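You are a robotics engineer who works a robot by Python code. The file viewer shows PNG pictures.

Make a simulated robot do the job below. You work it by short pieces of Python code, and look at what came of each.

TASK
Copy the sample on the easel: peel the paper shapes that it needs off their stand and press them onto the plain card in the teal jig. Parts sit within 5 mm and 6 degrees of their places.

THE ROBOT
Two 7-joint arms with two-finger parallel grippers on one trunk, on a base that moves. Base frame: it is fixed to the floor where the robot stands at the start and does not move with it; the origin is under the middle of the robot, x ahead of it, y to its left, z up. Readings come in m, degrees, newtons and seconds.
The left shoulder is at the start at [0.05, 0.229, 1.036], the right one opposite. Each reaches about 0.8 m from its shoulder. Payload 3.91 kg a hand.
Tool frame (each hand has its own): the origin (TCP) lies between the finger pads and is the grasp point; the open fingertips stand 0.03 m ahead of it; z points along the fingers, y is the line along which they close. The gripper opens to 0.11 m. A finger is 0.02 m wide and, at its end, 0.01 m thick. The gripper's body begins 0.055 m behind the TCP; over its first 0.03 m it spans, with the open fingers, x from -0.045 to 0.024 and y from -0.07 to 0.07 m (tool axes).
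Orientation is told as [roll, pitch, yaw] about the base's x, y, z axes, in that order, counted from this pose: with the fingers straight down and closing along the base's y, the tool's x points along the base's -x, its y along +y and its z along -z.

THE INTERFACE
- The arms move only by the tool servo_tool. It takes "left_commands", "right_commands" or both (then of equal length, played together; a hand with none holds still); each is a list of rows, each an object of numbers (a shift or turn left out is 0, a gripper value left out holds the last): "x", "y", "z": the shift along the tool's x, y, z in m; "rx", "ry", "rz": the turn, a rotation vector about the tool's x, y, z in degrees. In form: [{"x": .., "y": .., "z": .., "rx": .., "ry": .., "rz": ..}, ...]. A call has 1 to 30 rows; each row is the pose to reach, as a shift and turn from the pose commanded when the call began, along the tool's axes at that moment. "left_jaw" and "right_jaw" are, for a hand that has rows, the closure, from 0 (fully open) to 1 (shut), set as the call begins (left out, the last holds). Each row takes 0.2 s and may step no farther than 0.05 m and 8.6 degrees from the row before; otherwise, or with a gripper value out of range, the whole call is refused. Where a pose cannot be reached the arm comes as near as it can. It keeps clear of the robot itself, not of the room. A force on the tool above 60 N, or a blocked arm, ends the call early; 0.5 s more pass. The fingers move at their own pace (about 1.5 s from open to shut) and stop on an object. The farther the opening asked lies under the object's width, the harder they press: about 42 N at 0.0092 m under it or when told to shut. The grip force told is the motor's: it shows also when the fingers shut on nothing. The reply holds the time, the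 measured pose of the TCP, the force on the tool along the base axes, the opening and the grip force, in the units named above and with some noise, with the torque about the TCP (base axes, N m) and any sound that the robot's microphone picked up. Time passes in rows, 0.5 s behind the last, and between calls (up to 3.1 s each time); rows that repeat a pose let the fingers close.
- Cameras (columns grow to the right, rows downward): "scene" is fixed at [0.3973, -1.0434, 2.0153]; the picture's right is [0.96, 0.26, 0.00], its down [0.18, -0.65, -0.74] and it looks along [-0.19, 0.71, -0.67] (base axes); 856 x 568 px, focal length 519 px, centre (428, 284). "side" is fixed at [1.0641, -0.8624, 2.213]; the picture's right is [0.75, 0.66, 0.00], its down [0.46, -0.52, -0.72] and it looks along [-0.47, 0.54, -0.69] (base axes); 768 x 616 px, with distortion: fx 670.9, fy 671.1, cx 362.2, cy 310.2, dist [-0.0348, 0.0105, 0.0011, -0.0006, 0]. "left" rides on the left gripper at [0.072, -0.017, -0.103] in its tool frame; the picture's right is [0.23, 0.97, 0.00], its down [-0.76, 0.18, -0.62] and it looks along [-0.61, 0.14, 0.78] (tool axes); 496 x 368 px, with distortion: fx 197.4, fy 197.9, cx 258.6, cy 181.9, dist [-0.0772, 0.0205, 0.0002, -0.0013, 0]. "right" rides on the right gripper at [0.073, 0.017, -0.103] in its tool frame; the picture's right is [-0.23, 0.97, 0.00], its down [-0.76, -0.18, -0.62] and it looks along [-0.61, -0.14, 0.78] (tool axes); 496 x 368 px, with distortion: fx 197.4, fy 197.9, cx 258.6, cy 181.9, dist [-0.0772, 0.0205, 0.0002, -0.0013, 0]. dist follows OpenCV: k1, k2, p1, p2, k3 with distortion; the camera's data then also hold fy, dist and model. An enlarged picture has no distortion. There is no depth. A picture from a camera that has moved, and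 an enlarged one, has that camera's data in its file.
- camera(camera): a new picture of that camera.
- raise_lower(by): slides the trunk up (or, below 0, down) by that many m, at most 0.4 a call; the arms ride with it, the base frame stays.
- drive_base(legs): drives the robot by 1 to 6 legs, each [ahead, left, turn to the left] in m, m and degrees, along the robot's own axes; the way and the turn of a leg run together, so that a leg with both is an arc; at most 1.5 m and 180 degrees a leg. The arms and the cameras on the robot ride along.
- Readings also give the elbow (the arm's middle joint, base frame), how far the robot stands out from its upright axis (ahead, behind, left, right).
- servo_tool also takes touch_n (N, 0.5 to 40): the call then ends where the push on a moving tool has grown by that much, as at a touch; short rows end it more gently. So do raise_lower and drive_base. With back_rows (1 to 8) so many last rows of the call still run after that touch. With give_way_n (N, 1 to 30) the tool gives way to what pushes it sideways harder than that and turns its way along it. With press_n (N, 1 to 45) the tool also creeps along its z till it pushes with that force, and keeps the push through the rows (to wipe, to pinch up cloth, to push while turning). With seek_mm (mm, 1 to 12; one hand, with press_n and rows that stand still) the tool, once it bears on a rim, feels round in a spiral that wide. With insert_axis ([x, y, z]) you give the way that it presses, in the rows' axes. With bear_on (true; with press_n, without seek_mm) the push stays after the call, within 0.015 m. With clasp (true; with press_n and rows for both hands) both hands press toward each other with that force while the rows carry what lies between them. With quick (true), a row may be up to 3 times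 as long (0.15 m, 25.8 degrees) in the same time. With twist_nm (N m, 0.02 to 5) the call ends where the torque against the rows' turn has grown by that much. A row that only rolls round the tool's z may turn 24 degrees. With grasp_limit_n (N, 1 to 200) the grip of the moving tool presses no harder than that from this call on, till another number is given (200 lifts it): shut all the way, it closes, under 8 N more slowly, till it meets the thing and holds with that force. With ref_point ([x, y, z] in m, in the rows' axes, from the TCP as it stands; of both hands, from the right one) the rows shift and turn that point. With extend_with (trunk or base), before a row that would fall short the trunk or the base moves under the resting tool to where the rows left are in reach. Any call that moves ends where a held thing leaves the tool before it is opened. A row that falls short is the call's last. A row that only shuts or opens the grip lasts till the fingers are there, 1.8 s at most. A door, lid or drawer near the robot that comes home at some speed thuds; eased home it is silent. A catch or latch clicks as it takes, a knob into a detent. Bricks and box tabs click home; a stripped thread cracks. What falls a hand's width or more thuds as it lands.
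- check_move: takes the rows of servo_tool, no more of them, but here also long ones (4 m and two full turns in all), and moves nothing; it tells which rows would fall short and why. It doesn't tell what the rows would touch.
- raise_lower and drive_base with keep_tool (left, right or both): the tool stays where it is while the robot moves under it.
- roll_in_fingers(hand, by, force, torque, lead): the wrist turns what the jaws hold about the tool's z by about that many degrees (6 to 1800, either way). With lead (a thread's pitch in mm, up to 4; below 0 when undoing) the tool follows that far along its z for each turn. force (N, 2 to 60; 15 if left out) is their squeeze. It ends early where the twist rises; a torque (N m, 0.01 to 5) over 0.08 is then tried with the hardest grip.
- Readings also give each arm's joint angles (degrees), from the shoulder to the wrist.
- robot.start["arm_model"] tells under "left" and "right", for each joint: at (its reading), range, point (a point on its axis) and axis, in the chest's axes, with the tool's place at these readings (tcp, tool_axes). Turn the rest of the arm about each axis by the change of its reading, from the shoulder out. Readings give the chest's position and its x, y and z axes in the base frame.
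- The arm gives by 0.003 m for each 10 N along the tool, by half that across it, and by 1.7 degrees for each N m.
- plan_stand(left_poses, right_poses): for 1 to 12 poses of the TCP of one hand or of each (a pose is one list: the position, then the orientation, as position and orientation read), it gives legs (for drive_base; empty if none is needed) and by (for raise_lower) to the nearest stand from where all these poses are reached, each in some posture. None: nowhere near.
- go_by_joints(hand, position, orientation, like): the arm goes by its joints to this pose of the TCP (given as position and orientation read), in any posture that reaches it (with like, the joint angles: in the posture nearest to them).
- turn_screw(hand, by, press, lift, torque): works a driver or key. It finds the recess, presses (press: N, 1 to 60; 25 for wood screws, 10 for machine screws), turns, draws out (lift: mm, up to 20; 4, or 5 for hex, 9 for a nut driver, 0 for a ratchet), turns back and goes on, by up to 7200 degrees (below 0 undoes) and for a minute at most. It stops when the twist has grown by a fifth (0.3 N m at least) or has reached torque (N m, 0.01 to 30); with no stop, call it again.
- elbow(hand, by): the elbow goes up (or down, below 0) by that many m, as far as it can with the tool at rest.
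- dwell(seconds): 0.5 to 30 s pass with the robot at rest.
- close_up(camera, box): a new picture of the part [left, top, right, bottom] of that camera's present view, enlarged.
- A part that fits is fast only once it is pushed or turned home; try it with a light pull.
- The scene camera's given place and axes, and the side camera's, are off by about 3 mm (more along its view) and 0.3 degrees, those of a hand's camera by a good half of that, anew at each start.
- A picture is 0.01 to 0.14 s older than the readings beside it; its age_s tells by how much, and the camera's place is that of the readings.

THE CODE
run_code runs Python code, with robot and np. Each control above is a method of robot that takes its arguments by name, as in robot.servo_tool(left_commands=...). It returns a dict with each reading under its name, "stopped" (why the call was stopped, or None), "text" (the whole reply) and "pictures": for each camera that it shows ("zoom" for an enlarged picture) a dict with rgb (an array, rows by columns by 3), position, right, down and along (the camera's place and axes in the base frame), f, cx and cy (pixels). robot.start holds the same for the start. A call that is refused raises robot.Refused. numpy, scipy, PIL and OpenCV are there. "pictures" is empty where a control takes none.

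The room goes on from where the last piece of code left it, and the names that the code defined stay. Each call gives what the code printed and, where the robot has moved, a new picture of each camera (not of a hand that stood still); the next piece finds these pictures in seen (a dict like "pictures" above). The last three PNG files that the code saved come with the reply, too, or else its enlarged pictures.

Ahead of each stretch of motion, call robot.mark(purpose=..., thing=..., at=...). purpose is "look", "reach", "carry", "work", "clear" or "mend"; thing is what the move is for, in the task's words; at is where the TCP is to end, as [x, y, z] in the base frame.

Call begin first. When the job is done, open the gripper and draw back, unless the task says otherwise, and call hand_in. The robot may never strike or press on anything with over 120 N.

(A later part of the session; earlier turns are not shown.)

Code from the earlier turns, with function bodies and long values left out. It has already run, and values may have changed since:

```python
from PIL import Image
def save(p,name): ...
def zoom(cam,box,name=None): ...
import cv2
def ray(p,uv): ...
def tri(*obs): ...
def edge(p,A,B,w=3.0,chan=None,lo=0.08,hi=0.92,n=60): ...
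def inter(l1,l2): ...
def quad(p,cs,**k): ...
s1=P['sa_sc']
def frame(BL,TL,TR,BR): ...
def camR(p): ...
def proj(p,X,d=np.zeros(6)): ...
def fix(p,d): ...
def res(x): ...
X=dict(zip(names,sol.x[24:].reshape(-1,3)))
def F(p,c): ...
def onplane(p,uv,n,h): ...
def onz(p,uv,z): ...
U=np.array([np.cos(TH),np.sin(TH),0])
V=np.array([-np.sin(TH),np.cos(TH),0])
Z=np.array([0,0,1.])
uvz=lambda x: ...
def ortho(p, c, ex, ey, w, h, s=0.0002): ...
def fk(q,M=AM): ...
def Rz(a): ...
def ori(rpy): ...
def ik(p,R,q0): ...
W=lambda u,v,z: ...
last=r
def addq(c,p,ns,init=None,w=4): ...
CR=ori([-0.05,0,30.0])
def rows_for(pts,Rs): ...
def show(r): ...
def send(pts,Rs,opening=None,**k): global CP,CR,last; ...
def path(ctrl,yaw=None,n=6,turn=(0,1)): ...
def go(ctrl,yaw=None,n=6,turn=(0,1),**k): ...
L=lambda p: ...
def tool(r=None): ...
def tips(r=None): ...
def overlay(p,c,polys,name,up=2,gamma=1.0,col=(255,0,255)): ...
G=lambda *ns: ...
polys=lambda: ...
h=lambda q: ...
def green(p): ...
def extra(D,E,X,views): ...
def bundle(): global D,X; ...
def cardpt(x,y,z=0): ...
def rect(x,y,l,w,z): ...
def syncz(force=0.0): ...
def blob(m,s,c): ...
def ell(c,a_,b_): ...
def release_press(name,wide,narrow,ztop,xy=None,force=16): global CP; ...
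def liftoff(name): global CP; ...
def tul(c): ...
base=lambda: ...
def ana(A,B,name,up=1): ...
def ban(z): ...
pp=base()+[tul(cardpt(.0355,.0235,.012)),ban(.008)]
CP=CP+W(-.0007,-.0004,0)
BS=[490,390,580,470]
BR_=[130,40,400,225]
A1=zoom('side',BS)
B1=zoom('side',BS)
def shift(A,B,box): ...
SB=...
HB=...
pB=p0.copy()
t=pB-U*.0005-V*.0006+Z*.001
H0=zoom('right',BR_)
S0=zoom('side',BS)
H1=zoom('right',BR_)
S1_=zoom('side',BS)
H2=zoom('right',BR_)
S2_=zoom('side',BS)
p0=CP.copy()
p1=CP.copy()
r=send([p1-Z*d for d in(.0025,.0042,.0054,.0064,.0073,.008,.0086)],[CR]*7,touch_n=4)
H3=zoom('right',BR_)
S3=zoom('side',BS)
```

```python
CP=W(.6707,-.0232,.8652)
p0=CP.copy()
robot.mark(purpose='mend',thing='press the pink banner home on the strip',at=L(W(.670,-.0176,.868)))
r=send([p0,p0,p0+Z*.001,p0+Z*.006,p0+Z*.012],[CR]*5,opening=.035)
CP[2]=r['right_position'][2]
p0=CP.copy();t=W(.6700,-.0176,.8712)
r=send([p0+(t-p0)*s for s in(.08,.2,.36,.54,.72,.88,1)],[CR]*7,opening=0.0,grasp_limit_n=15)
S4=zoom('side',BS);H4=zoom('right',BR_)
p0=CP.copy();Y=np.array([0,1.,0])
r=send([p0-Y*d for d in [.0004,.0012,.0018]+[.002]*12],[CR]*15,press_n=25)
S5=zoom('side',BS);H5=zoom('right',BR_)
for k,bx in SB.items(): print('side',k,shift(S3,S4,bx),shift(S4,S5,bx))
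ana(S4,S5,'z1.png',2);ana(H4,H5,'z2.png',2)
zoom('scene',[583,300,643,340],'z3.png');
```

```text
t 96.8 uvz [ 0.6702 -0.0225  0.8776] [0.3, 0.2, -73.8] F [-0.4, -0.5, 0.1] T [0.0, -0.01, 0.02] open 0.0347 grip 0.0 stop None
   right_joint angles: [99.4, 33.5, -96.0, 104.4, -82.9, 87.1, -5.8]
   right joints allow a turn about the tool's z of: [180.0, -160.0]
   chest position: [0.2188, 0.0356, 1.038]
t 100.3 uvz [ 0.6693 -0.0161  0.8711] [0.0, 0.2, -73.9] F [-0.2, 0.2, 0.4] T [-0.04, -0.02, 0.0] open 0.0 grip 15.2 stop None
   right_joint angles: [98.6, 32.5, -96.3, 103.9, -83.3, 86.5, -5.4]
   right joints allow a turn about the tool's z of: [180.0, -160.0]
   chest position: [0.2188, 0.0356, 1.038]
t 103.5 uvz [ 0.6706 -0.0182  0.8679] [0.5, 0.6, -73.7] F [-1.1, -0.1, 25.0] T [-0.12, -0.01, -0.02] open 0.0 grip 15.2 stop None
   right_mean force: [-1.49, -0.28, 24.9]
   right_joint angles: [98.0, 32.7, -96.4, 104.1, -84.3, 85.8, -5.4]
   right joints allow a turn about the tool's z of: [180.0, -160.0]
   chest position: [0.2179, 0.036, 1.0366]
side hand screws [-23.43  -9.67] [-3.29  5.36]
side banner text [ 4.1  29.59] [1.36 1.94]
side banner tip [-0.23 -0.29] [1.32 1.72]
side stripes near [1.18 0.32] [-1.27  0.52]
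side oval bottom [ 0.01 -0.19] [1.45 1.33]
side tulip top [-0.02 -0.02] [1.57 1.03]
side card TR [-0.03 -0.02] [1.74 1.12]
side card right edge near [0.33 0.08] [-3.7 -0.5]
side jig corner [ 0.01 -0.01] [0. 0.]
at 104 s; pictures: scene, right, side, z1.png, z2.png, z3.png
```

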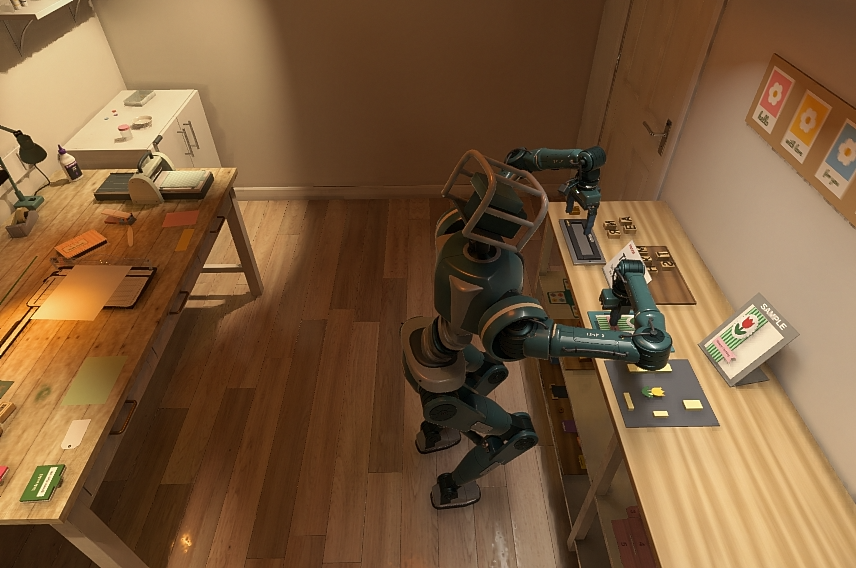

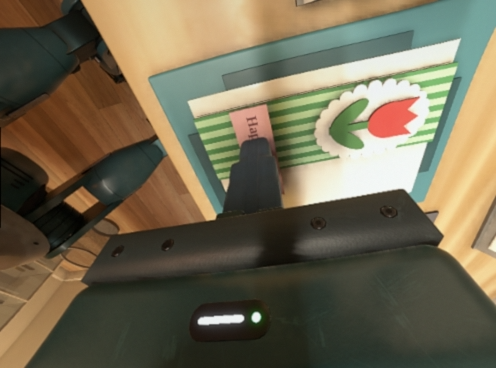

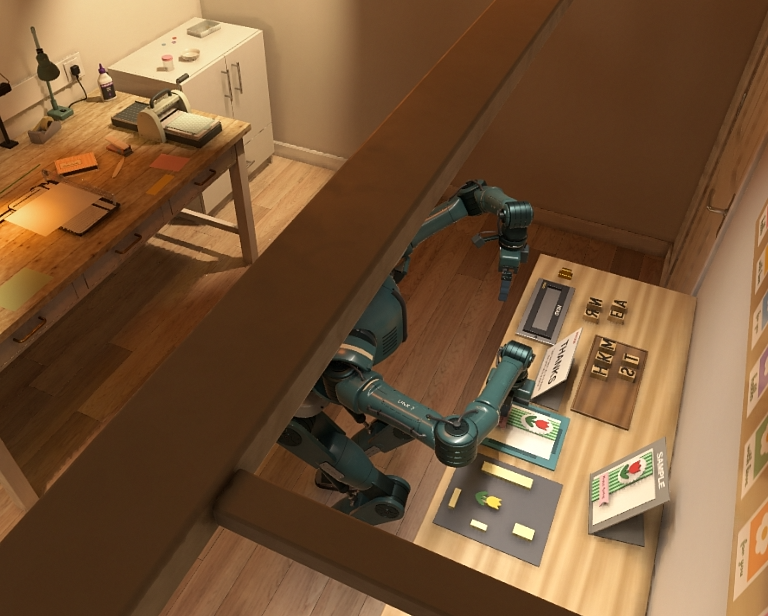

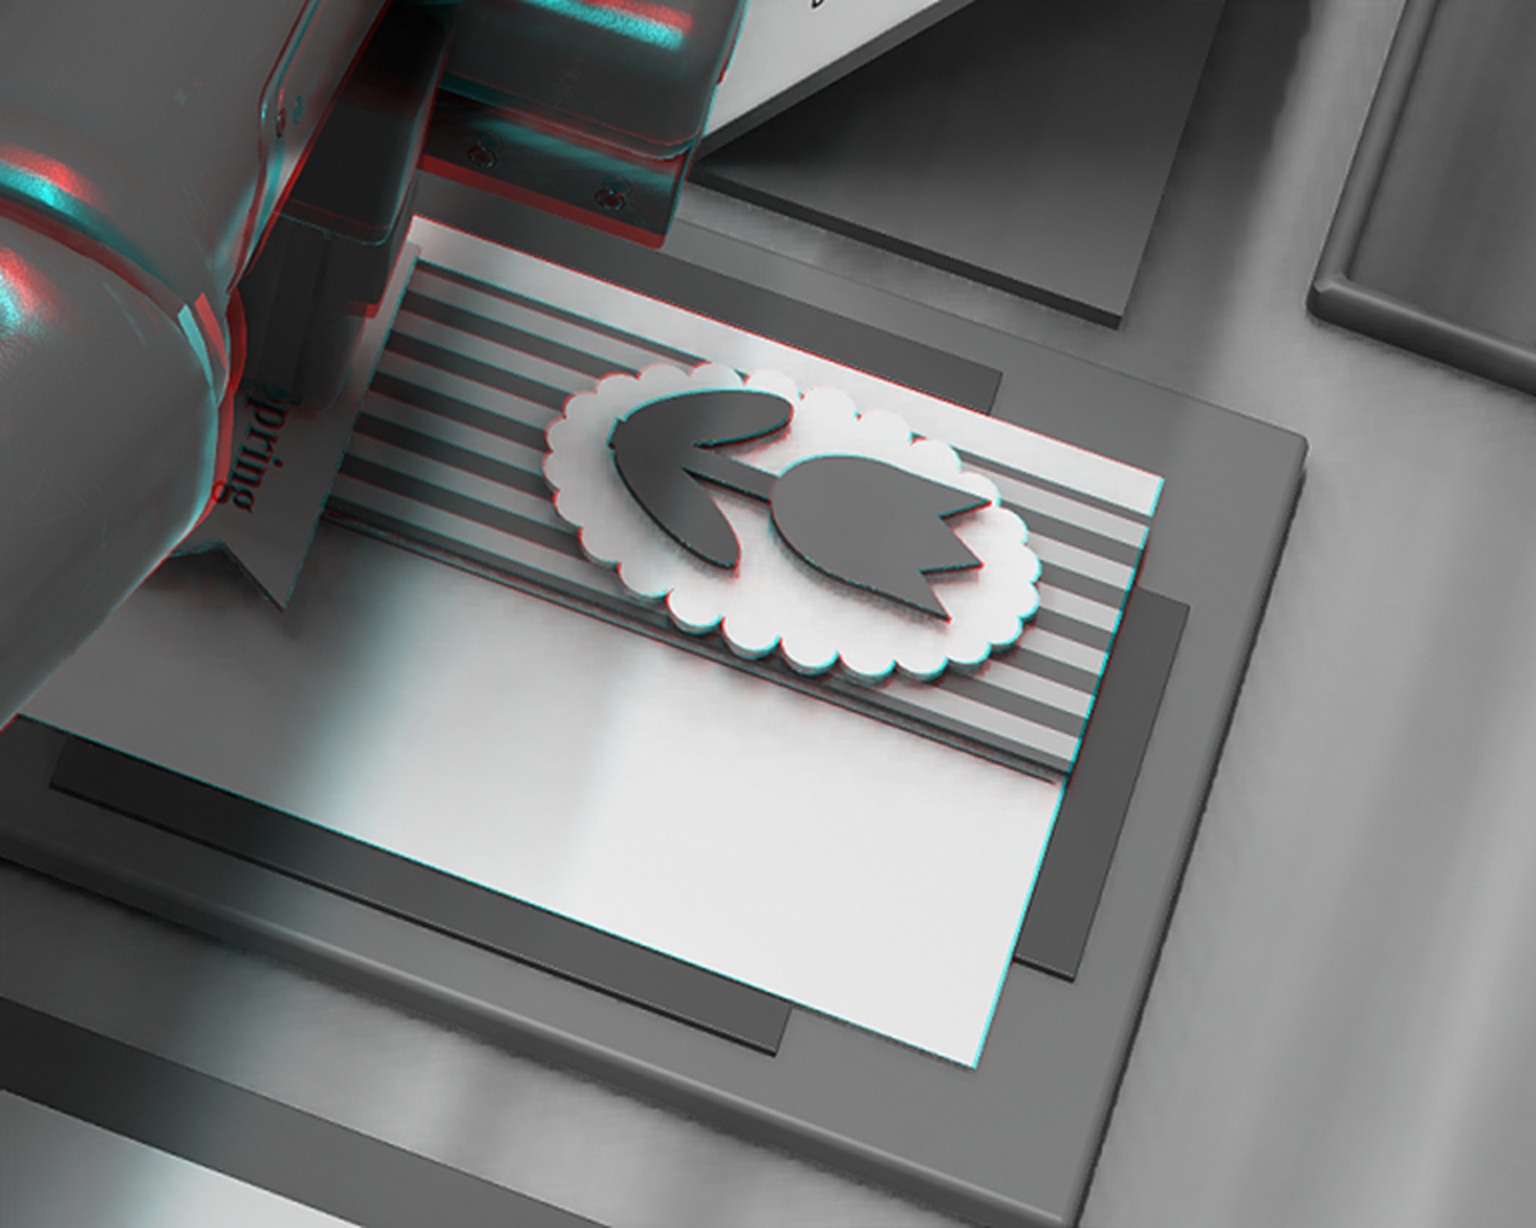

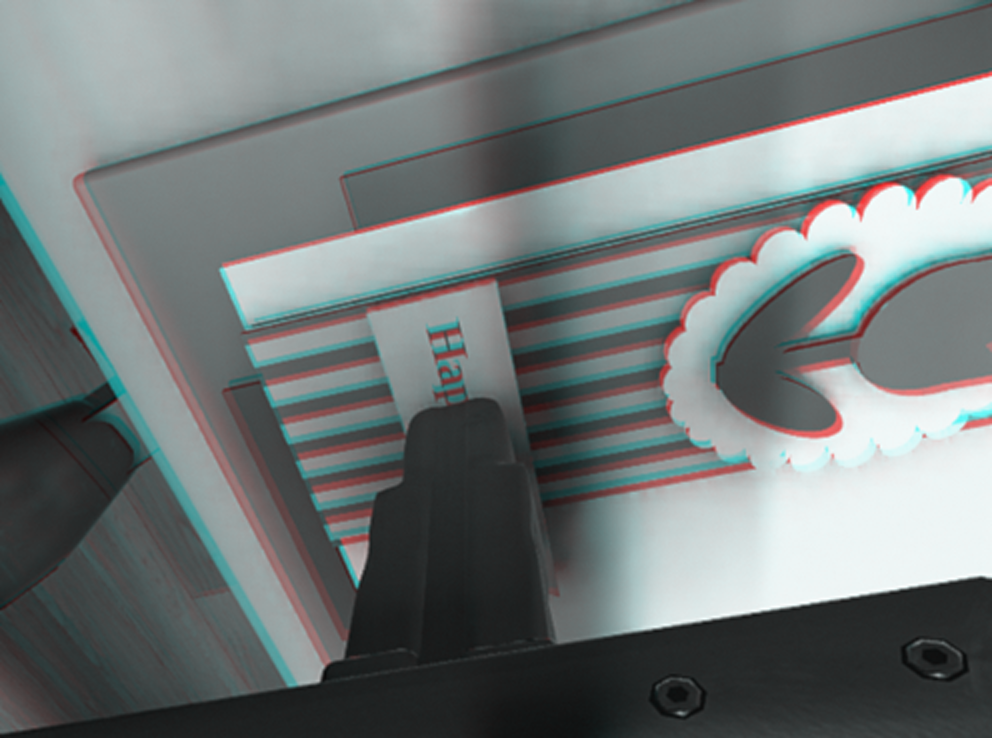

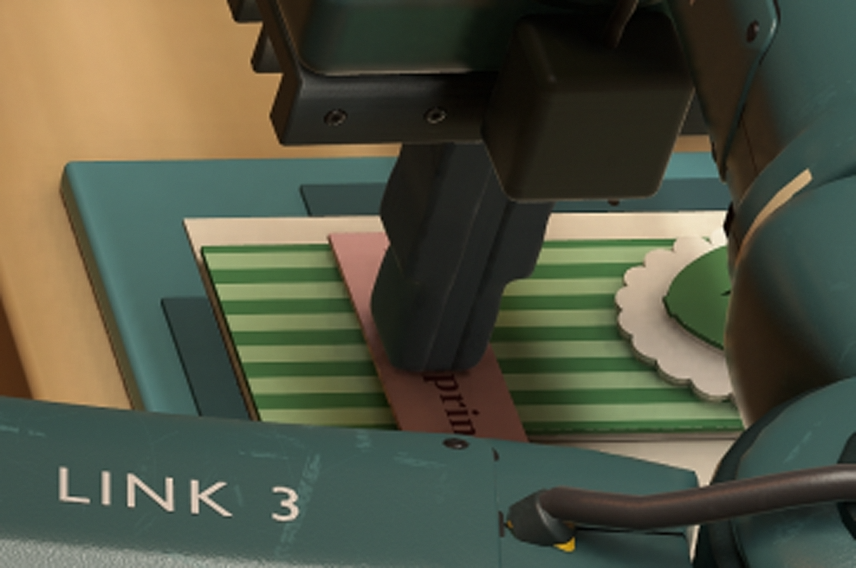

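```python
CP[2]=.8524
p0=CP.copy()
robot.mark(purpose='work',thing='light pull to check that the pink banner holds',at=L(W(.670,-.022,.866)))
r=send([p0+Z*.008+Y*.001,p0+Z*.017+Y*.002,p0+Z*.025+Y*.002],[CR]*3)
print(uvz(np.array(r['right_position'])-CP))
CP[2]=r['right_position'][2]
S6=zoom('side',BS)
g=W(.6700,-.0215,.8660);p0=CP.copy()
assert p0[2]>.874
r=send([p0+(g-p0)*s for s in(.04,.12,.3,.65,1)],[CR]*5,opening=.038)
S7=zoom('side',BS);H7=zoom('right',BR_)
for k,bx in SB.items(): print('side',k,shift(S5,S6,bx),shift(S6,S7,bx),shift(S3,S7,bx))
ana(H3,H7,'z1.png',2)
```

```text
t 104.5 uvz [ 0.6682 -0.0164  0.8814] [0.0, 0.3, -73.7] F [0.5, 0.3, 0.7] T [-0.01, 0.0, -0.01] open 0.0 grip 15.2 stop None
   right_joint angles: [99.2, 32.5, -95.3, 103.7, -82.5, 87.7, -5.5]
   right joints allow a turn about the tool's z of: [180.0, -160.0]
   chest position: [0.2187, 0.0372, 1.0367]
[-0.0018  0.0012  0.004 ]
t 106.5 uvz [ 0.668  -0.0213  0.8646] [0.0, 0.3, -73.7] F [0.4, 0.4, -0.2] T [0.0, 0.01, 0.0] open 0.0382 grip 0.0 stop None
   right_joint angles: [97.6, 33.3, -96.3, 104.5, -84.3, 86.1, -5.5]
   right joints allow a turn about the tool's z of: [180.0, -160.0]
   chest position: [0.2188, 0.0371, 1.0369]
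side hand screws [ 0.38 17.61] [10.57 -2.95] [ 0.73 -0.94]
side banner text [ 0.02 -0.97] [-0.19  0.04] [-0.1   0.29]
side banner tip [-1.57 -1.49] [-0.04 -0.06] [-0.52 -0.22]
side stripes near [ 1.61 -0.  ] [1.15 0.47] [2.61 1.27]
side oval bottom [-1.54 -1.01] [-0.09  0.14] [-0.18  0.27]
side tulip top [-1.67 -0.67] [-0.    0.01] [-0.12  0.35]
side card TR [-1.83 -0.73] [-0.01  0.  ] [-0.12  0.37]
side card right edge near [3.27 0.76] [0.25 0.1 ] [-0.83  0.07]
side jig corner [ 0.   -0.01] [-0.01  0.01] [ 0.   -0.01]
at 107 s; pictures: scene, right, side, z1.png
```

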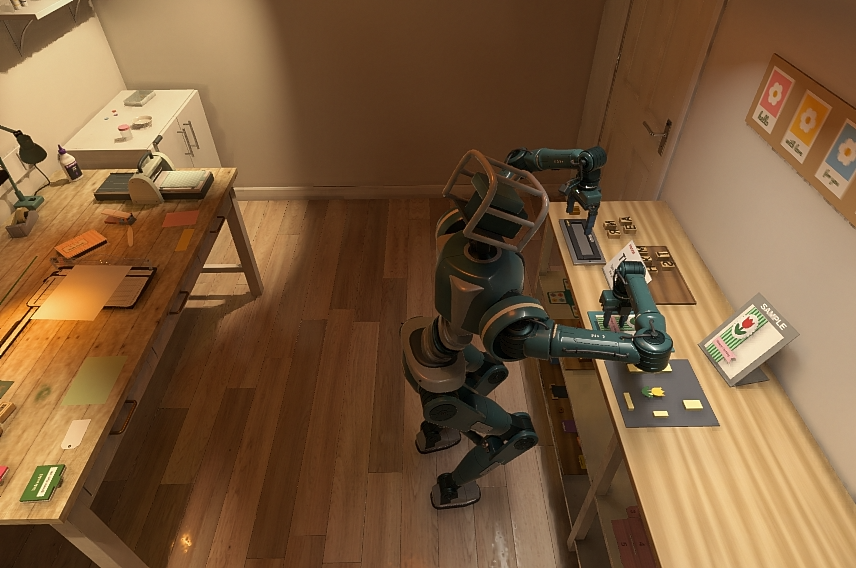

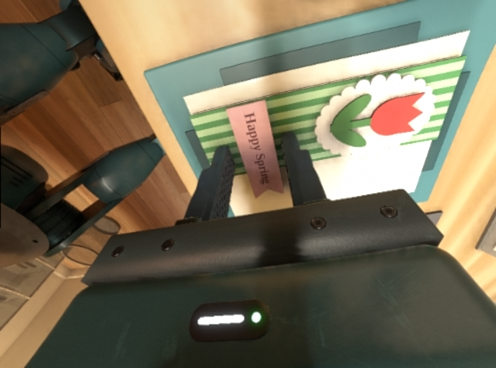

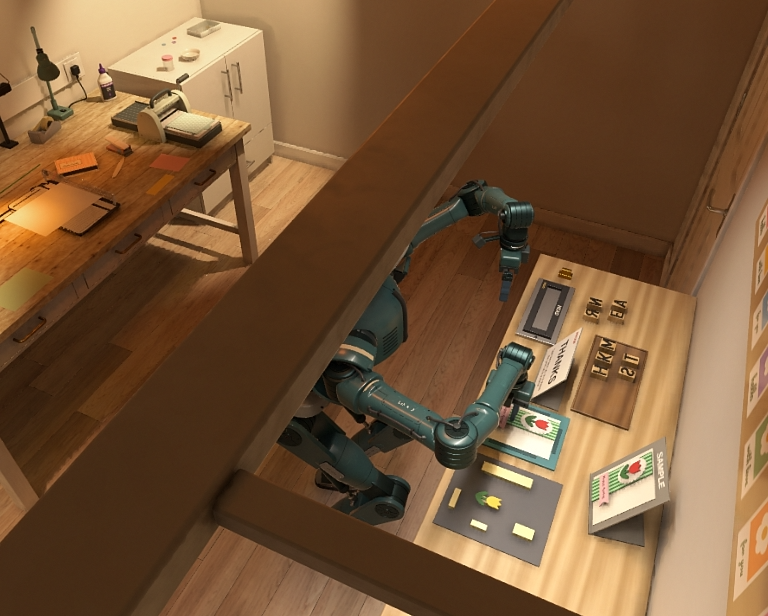

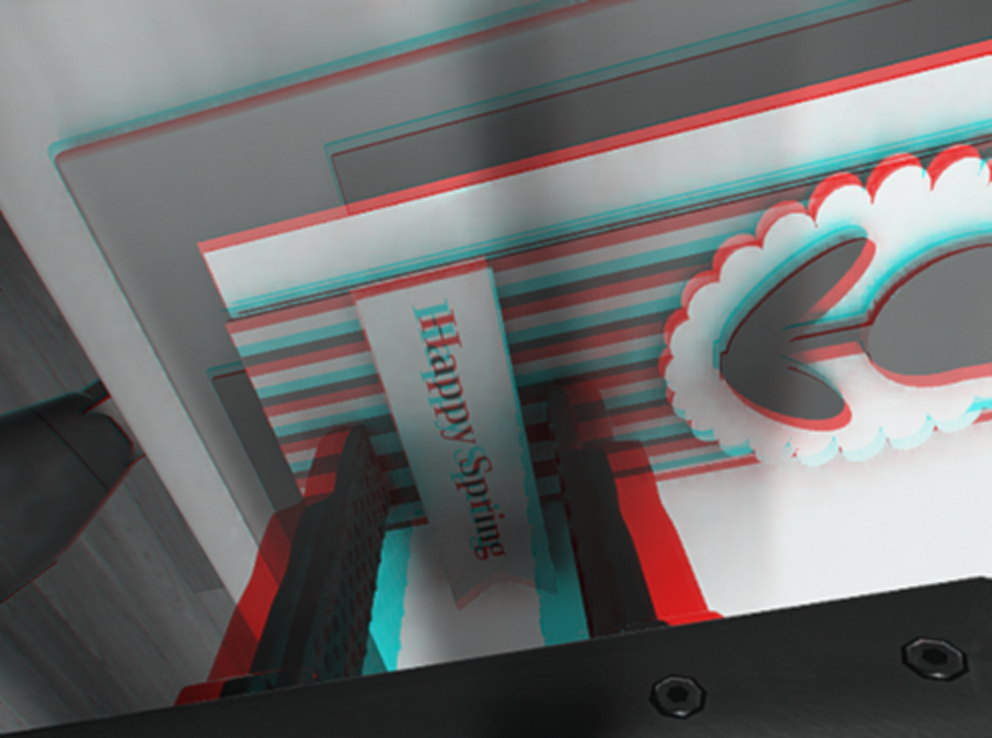

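```python
def toolcam(p):
    q=dict(p);q.update(position=np.array([.073,.017,-.103]),right=np.array([-.2289,.9734,0]),down=np.array([-.7602,-.1788,-.6245]),along=np.array([-.608,-.143,.781]));return F(q,'right')
def banpose(p,c0_,c1_,zt):
    c0_=np.array(c0_);c1_=np.array(c1_)
    l0=edge(p,c0_,c0_+np.array([19,60]),w=3,chan=[1,-1,0]);l1=edge(p,c1_,c1_+np.array([11.5,56]),w=3,chan=[1,-1,0]);l2=edge(p,c0_,c1_,w=3,chan=[1,-1,0])
    t=toolcam(p);f=lambda q:onz(t,q,zt)*1000
    A_,B_=(f(inter(l0,l2))+f(inter(l1,l2)))/2,(f(l0[1])+f(l1[1]))/2
    return A_.round(2),B_.round(2),round(float(f(l1[1])[1]-f(l0[1])[1]),2)
print(banpose(H3,(175,145),(242,128),.0262));print(banpose(H2,(175,144),(242,128),.0262));print(banpose(H7,(178,149.5),(246,133),.0258))
for k in('card TR','tulip top'): print(k,[shift(A1,s,SB[k]) for s in(B1,S1_,S3,S5,S7)])
```

```text
(array([39.5 , -0.81, 26.2 ]), array([15.72, -0.83, 26.2 ]), 25.92)
(array([39.55, -0.8 , 26.2 ]), array([15.93, -0.81, 26.2 ]), 25.94)
(array([37.46, -0.08, 25.8 ]), array([13.56, -0.14, 25.8 ]), 26.13)
card TR [array([0.3 , 0.05]), array([ 0.71, -0.25]), array([ 0.61, -0.36]), array([2.32, 0.74]), array([0.48, 0.01])]
tulip top [array([0.14, 0.02]), array([ 0.56, -0.22]), array([ 0.5 , -0.34]), array([2.05, 0.66]), array([0.38, 0.01])]
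at 107 s; pictures: none, as the robot has not moved
```

```python
g=CP+U*.0011+Z*.0005
r=send([g],[CR])
H8=zoom('right',BR_);S8=zoom('side',BS)
d=shift(H7,H8,(170,135,260,200));print(d)
bp=banpose(H8,np.array((178,149.5))+d,np.array((246,133))+d,.0262);print(bp)
if -1.5<bp[1][1]<-0.5:
    r=send([CP],[CR],opening=0.0,grasp_limit_n=2.5)
    H9=zoom('right',BR_);S9=zoom('side',BS)
    for k,bx in SB.items(): print('side',k,shift(S8,S9,bx))
```

```text
t 106.9 uvz [ 0.6705 -0.0203  0.8643] [0.0, 0.3, -73.7] F [0.0, -0.3, 0.9] T [-0.01, -0.01, 0.01] open 0.0382 grip 0.1 stop None
   right_joint angles: [97.6, 33.3, -96.3, 104.3, -84.3, 86.2, -5.7]
   right joints allow a turn about the tool's z of: [180.0, -160.0]
   chest position: [0.2188, 0.0372, 1.0368]
[-1.86 -0.1 ]
(array([37.55, -0.87, 26.2 ]), array([13.59, -0.94, 26.2 ]), 26.25)
t 108.6 uvz [ 0.6704 -0.0202  0.8644] [0.0, 0.3, -73.7] F [-0.8, -0.4, -0.1] T [0.01, 0.0, 0.03] open 0.0257 grip 4.9 stop None
   right_mean force: [-0.03, 0.11, 0.14]
   right_joint angles: [97.6, 33.3, -96.3, 104.3, -84.3, 86.2, -5.7]
   right joints allow a turn about the tool's z of: [180.0, -160.0]
   chest position: [0.2188, 0.0372, 1.0368]
side hand screws [ 1.21 -0.02]
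side banner text [ 0.29 -0.12]
side banner tip [ 0.4  -0.27]
side stripes near [-3.2  -1.37]
side oval bottom [ 0.38 -0.12]
side tulip top [ 0.34 -0.1 ]
side card TR [ 0.36 -0.1 ]
side card right edge near [0.6  0.01]
side jig corner [-0. -0.]
at 109 s; pictures: scene, right, side, 211_zoom.png, 213_zoom.png, 214_zoom.png
```

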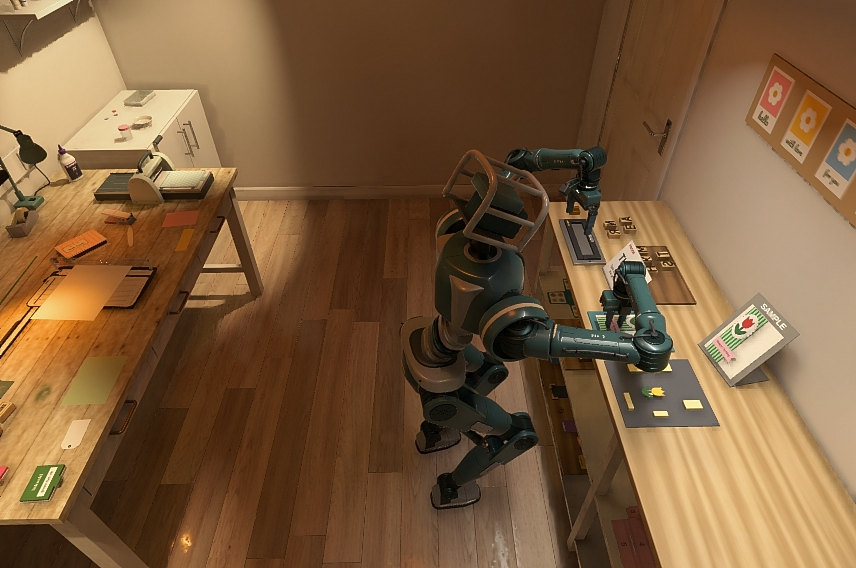

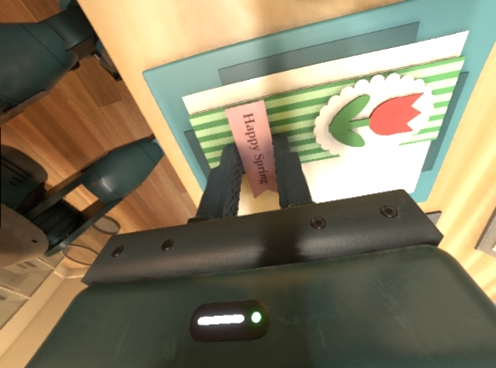

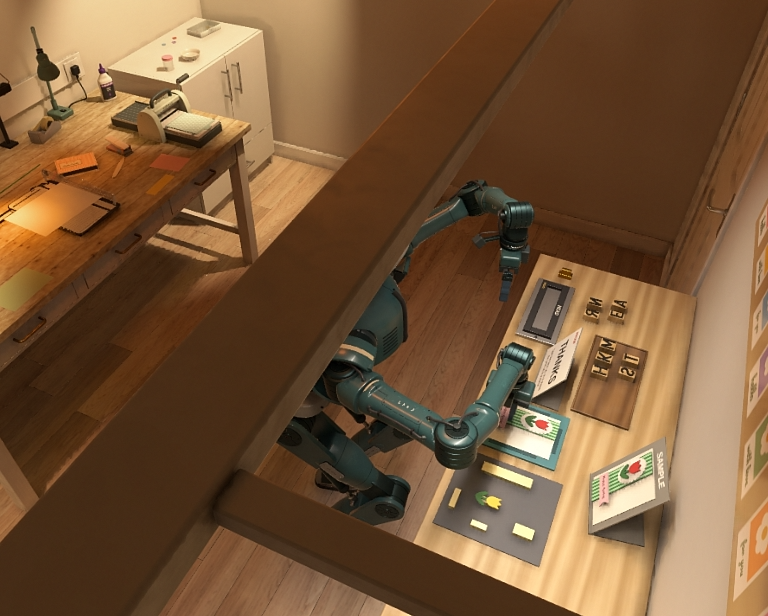

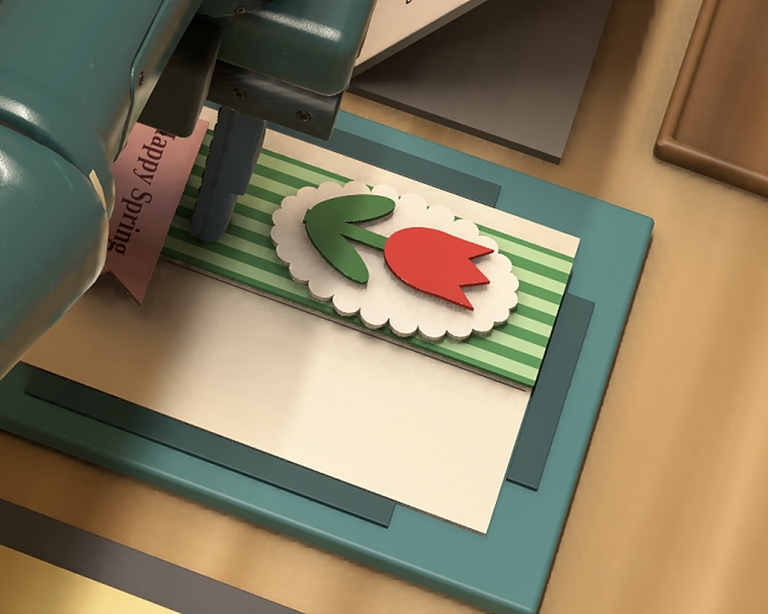

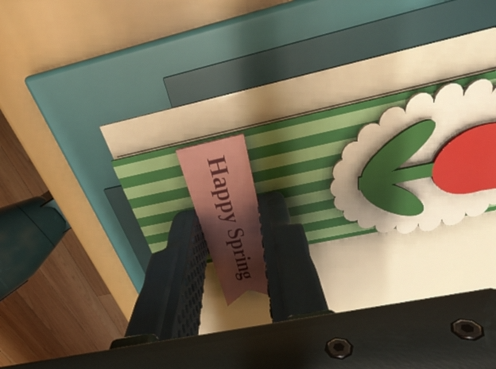

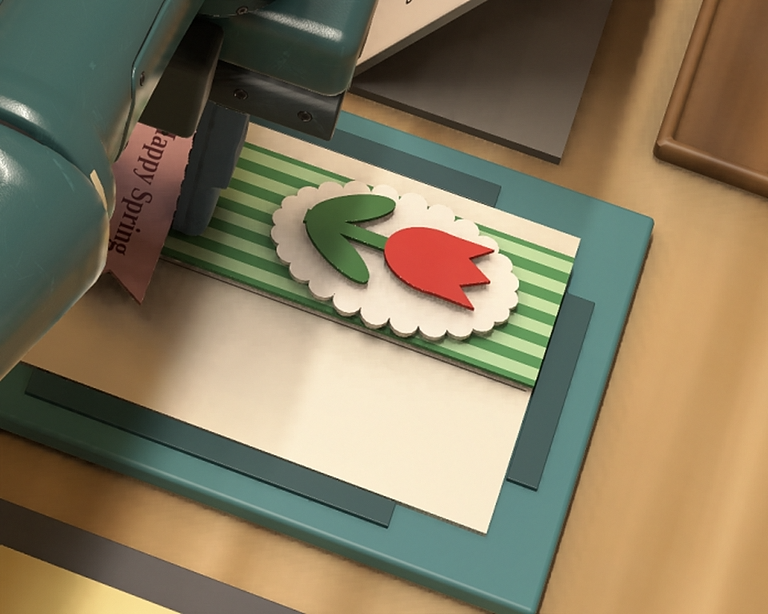

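```python
for k in('tulip top','card TR','banner tip'): print('open fingers moved, card:',k,shift(S7,S8,SB[k]))
robot.mark(purpose='work',thing='light sideways check that the pink banner holds',at=L(CP+U*.003))
p0=CP.copy()
r=send([p0,p0,p0,p0+Z*.0004+U*.001,p0+Z*.0008+U*.0022],[CR]*5,opening=.032)
H10=zoom('right',BR_);S10=zoom('side',BS)
for k in('banner text','banner tip','oval bottom','tulip top','card TR','jig corner'): print('side',k,shift(S9,S10,SB[k]))
def track(A,B,box):
    g=lambda p:np.asarray(p['rgb']).astype(np.float32)
    m=cv2.matchTemplate(g(B),g(A)[box[1]:box[3],box[0]:box[2]],cv2.TM_CCOEFF_NORMED);j,i=np.unravel_index(m.argmax(),m.shape);return np.array([i-box[0],j-box[1]],float)
def gap(H):
    d=track(H7,H,(165,120,260,185));bp=banpose(H,np.array((178,149.5))+d,np.array((246,133))+d,.0268)
    return bp,last['right_opening']*500-13+(bp[1][1]+.85)
print(gap(H10))
```

```text
open fingers moved, card: tulip top [-0.07  0.15]
open fingers moved, card: card TR [-0.04  0.16]
open fingers moved, card: banner tip [-0.01  0.26]
t 110.1 uvz [ 0.6729 -0.0197  0.866 ] [-0.1, 0.3, -73.7] F [0.1, -0.3, -0.1] T [-0.04, -0.01, -0.02] open 0.0313 grip 0.1 stop None
   right_joint angles: [97.6, 33.0, -96.2, 103.5, -84.1, 86.4, -6.3]
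   right joints allow a turn about the tool's z of: [180.0, -160.0]
   chest position: [0.2188, 0.0372, 1.0368]
side banner text [-0.01  0.01]
side banner tip [-0.09  0.13]
side oval bottom [0.01 0.04]
side tulip top [ 0. -0.]
side card TR [ 0.   -0.01]
side jig corner [-0.  0.]
((array([37.17, -3.28, 26.8 ]), array([13.01, -3.39, 26.8 ]), 26.09), np.float64(0.11000000000000032))
at 110 s; pictures: scene, right, side, 217_zoom.png, 218_zoom.png
```

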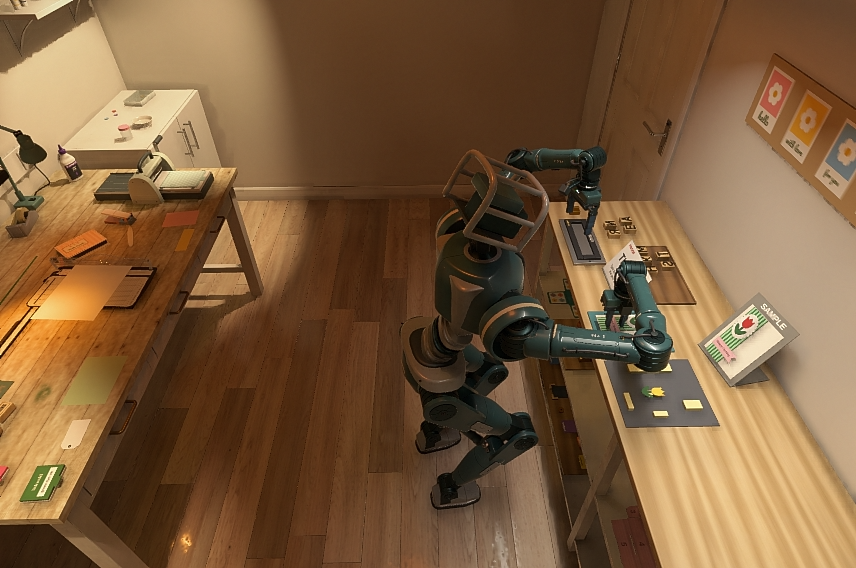

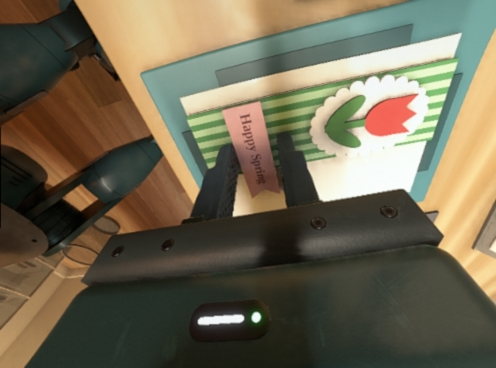

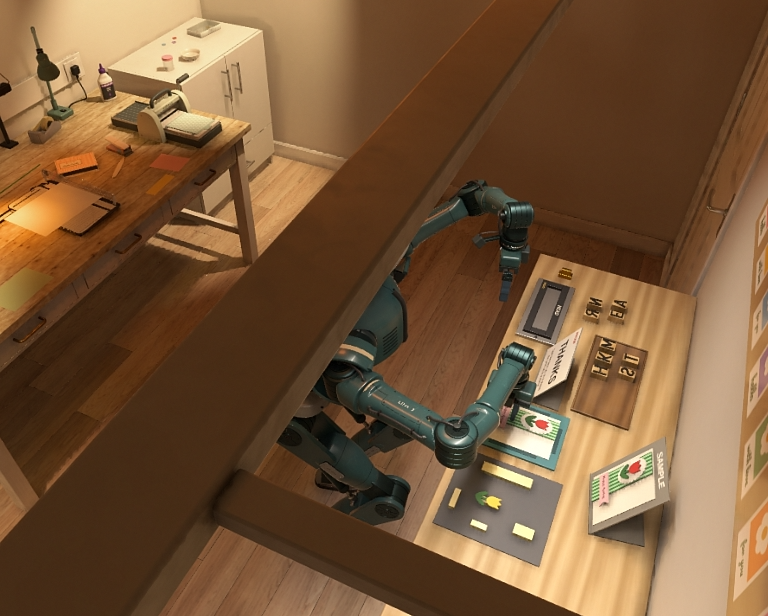

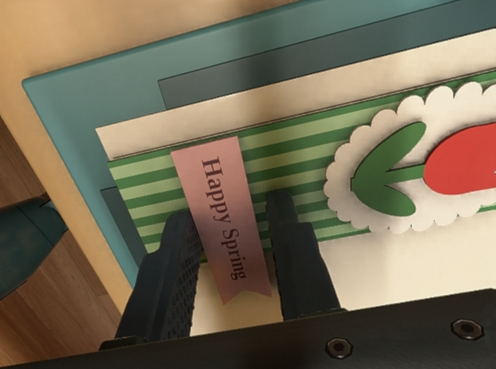

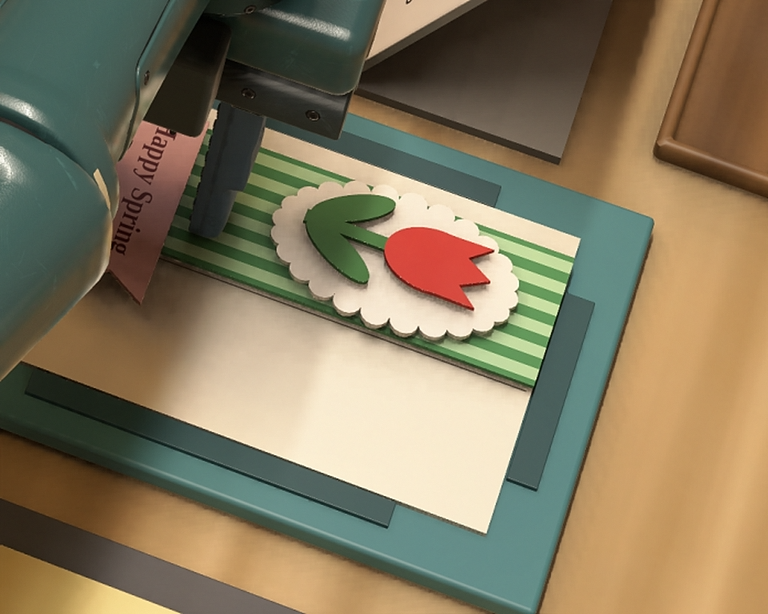

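```python
p0=CP.copy()
r=send([p0+U*.0003,p0+U*.00055],[CR]*2)
H11=zoom('right',BR_);S11=zoom('side',BS)
for k in('hand screws','banner text','banner tip','oval bottom','tulip top','card TR','jig corner'): print('side',k,shift(S10,S11,SB[k]))
print(gap(H11))
ana(S10,S11,'z1.png',2)
```

```text
t 110.6 uvz [ 0.6728 -0.0197  0.866 ] [0.0, 0.3, -73.7] F [0.7, 0.1, -0.3] T [-0.01, 0.04, 0.01] open 0.0313 grip 0.1 stop None
   right_joint angles: [97.6, 33.0, -96.2, 103.5, -84.2, 86.4, -6.2]
   right joints allow a turn about the tool's z of: [180.0, -160.0]
   chest position: [0.2188, 0.0372, 1.0368]
side hand screws [ 2.95 -0.77]
side banner text [ 0.79 -0.05]
side banner tip [ 0.72 -0.25]
side oval bottom [0.82 0.03]
side tulip top [0.79 0.13]
side card TR [0.64 0.09]
side jig corner [-0. -0.]
((array([36.92, -3.5 , 26.8 ]), array([12.57, -3.64, 26.8 ]), 26.12), np.float64(-0.13999999999999968))
at 111 s; pictures: scene, side, z1.png
```

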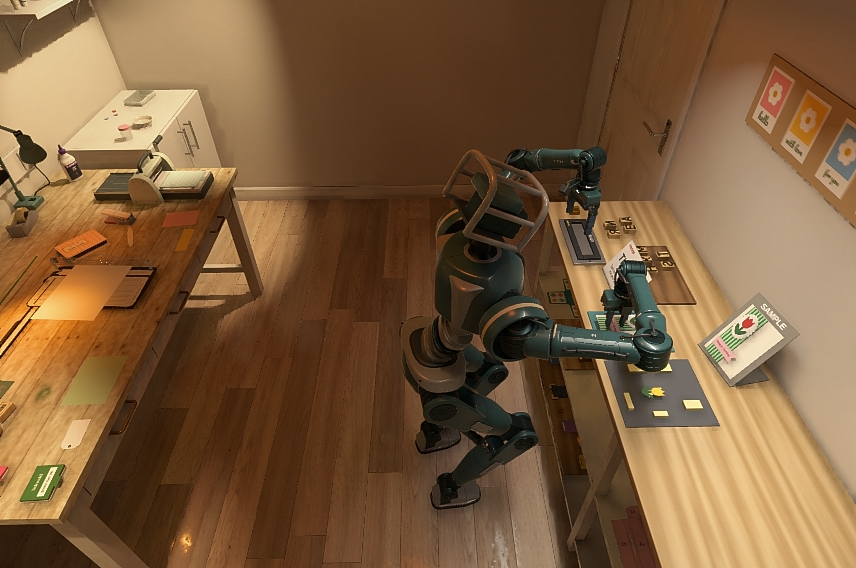

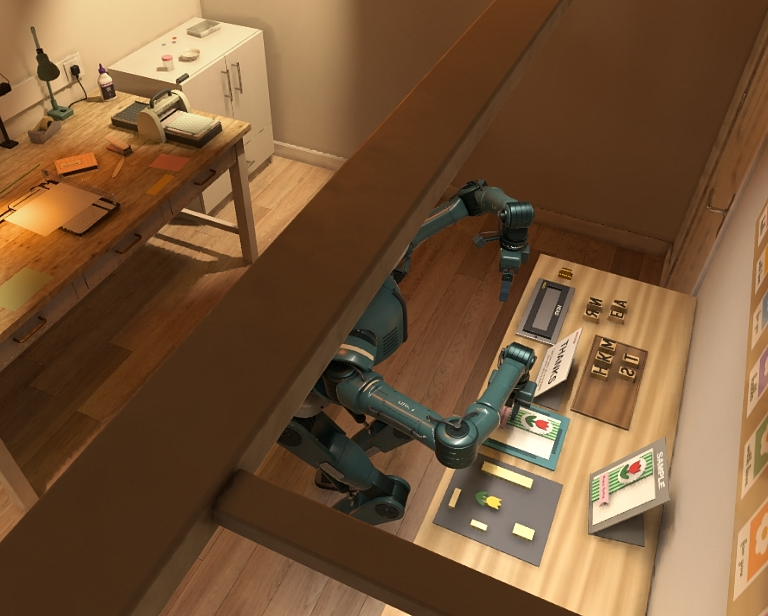

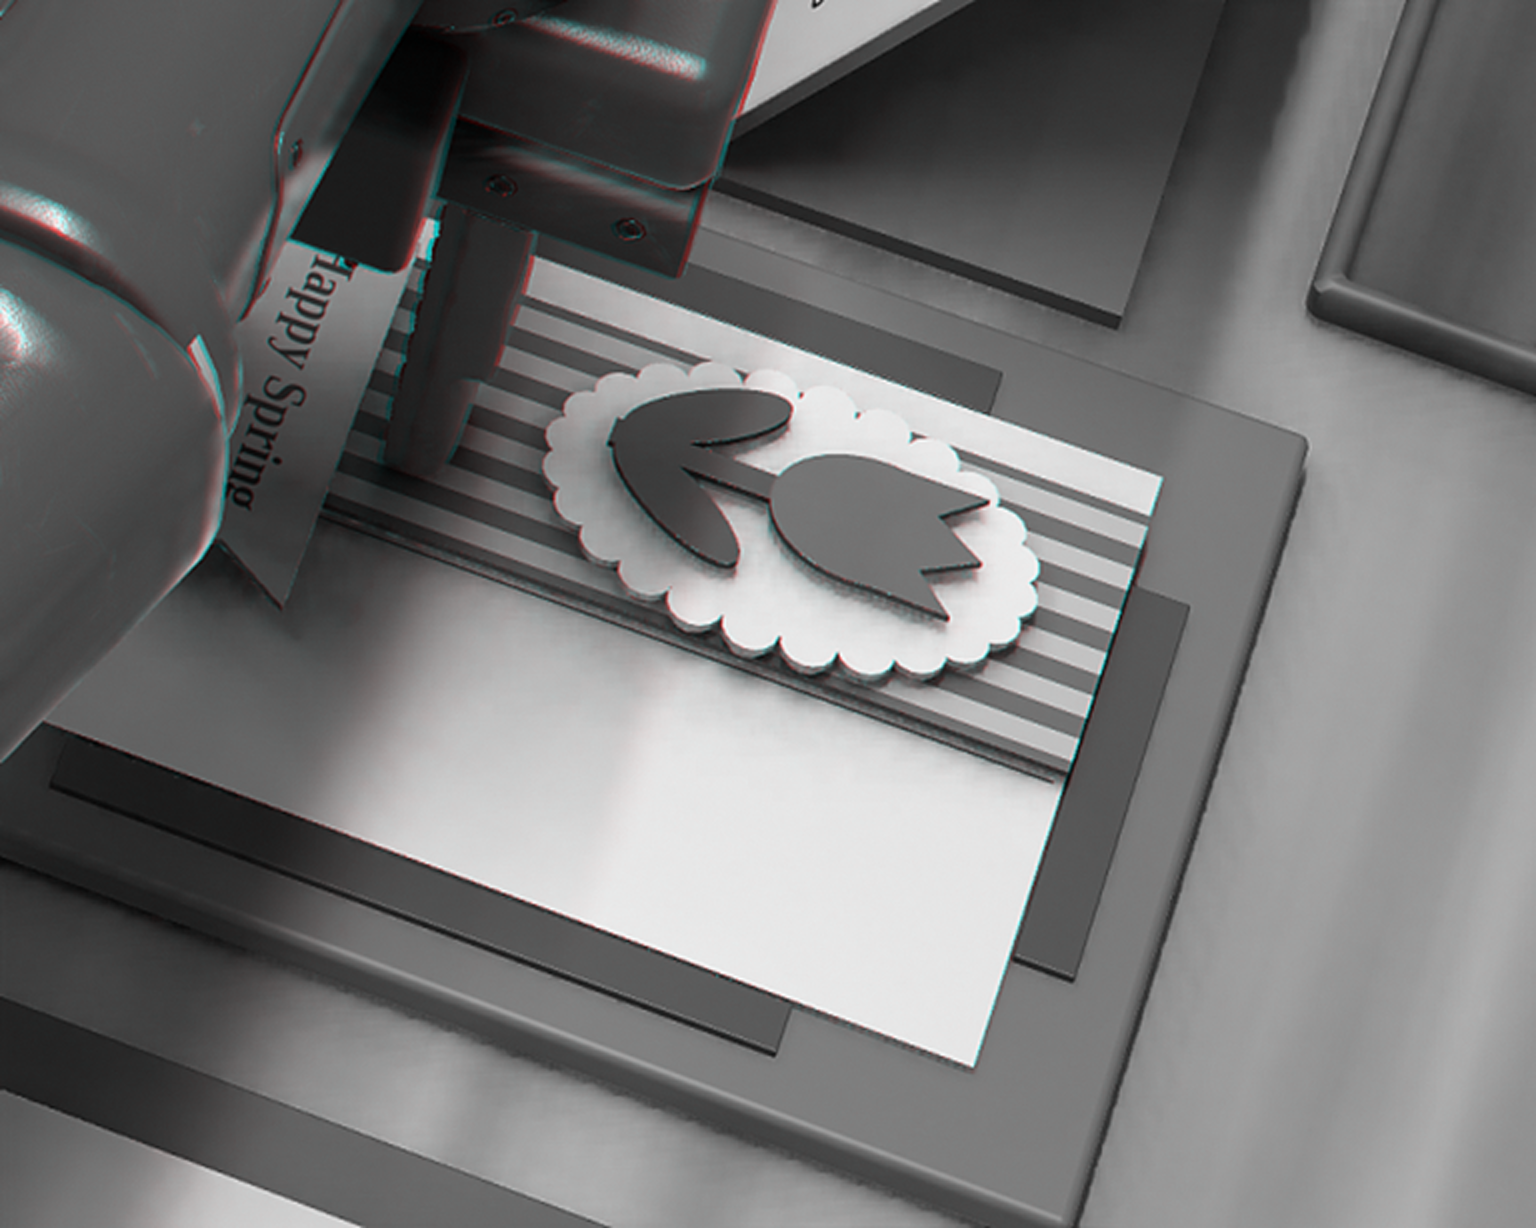

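```python
end=W(.60,-.26,1.01)
robot.mark(purpose='clear',thing='draw back from the finished card',at=L(end))
p0=CP.copy()
r=send([p0-U*.0015,p0-U*.0028+Z*.004,p0-U*.003+Z*.018],[CR]*3)
r=go([CP+Z*.07,end],n=9,opening=.11,grasp_limit_n=200)
S12=zoom('side',BS)
for k in('banner tip','oval bottom','tulip top','card TR','jig corner'): print('side',k,shift(S11,S12,SB[k]))
N1=zoom('side',[462,380,582,476],'z1.png');N2=zoom('scene',[580,295,690,370])
c0,R0=frame(*[X[k] for k in('cBL','cTL','cTR','cBR')])
ims=[ortho(F(s1,'scene'),c0+R0[:,2]*.008,R0[:,0],R0[:,1],.14,.19,.00025),ortho(F(N1,'side'),cardpt(0,0,.008),U,V,.14,.19,.00025),ortho(F(N2,'scene'),cardpt(0,0,.008),U,V,.14,.19,.00025)]
Image.fromarray(np.hstack(ims)).save('z2.png')
overlay(N1,'side',pp,'z3.png',up=2)
```

```text
t 111.6 uvz [ 0.6708 -0.0198  0.8838] [0.0, 0.3, -73.7] F [-0.4, -0.3, -0.4] T [-0.03, -0.02, 0.02] open 0.0313 grip 0.0 stop None
   right_joint angles: [99.3, 33.1, -94.8, 103.9, -82.3, 88.2, -5.9]
   right joints allow a turn about the tool's z of: [180.0, -160.0]
   chest position: [0.2187, 0.0372, 1.0368]
t 113.9 uvz [ 0.5978 -0.2606  1.007 ] [0.1, 0.4, -73.7] F [0.0, -0.8, -0.1] T [-0.02, 0.02, -0.03] open 0.11 grip 0.0 stop None
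   right_joint angles: [114.6, 77.9, -82.0, 124.9, -66.0, 112.1, -24.0]
   right joints allow a turn about the tool's z of: [190.0, -150.0]
   chest position: [0.2188, 0.0373, 1.0366]
side banner tip [-1.45 -0.85]
side oval bottom [ 0.05 -0.23]
side tulip top [-0.02  0.  ]
side card TR [-0.04 -0.06]
side jig corner [ 0.01 -0.01]
at 114 s; pictures: scene, right, side, z1.png, z2.png, z3.png
```

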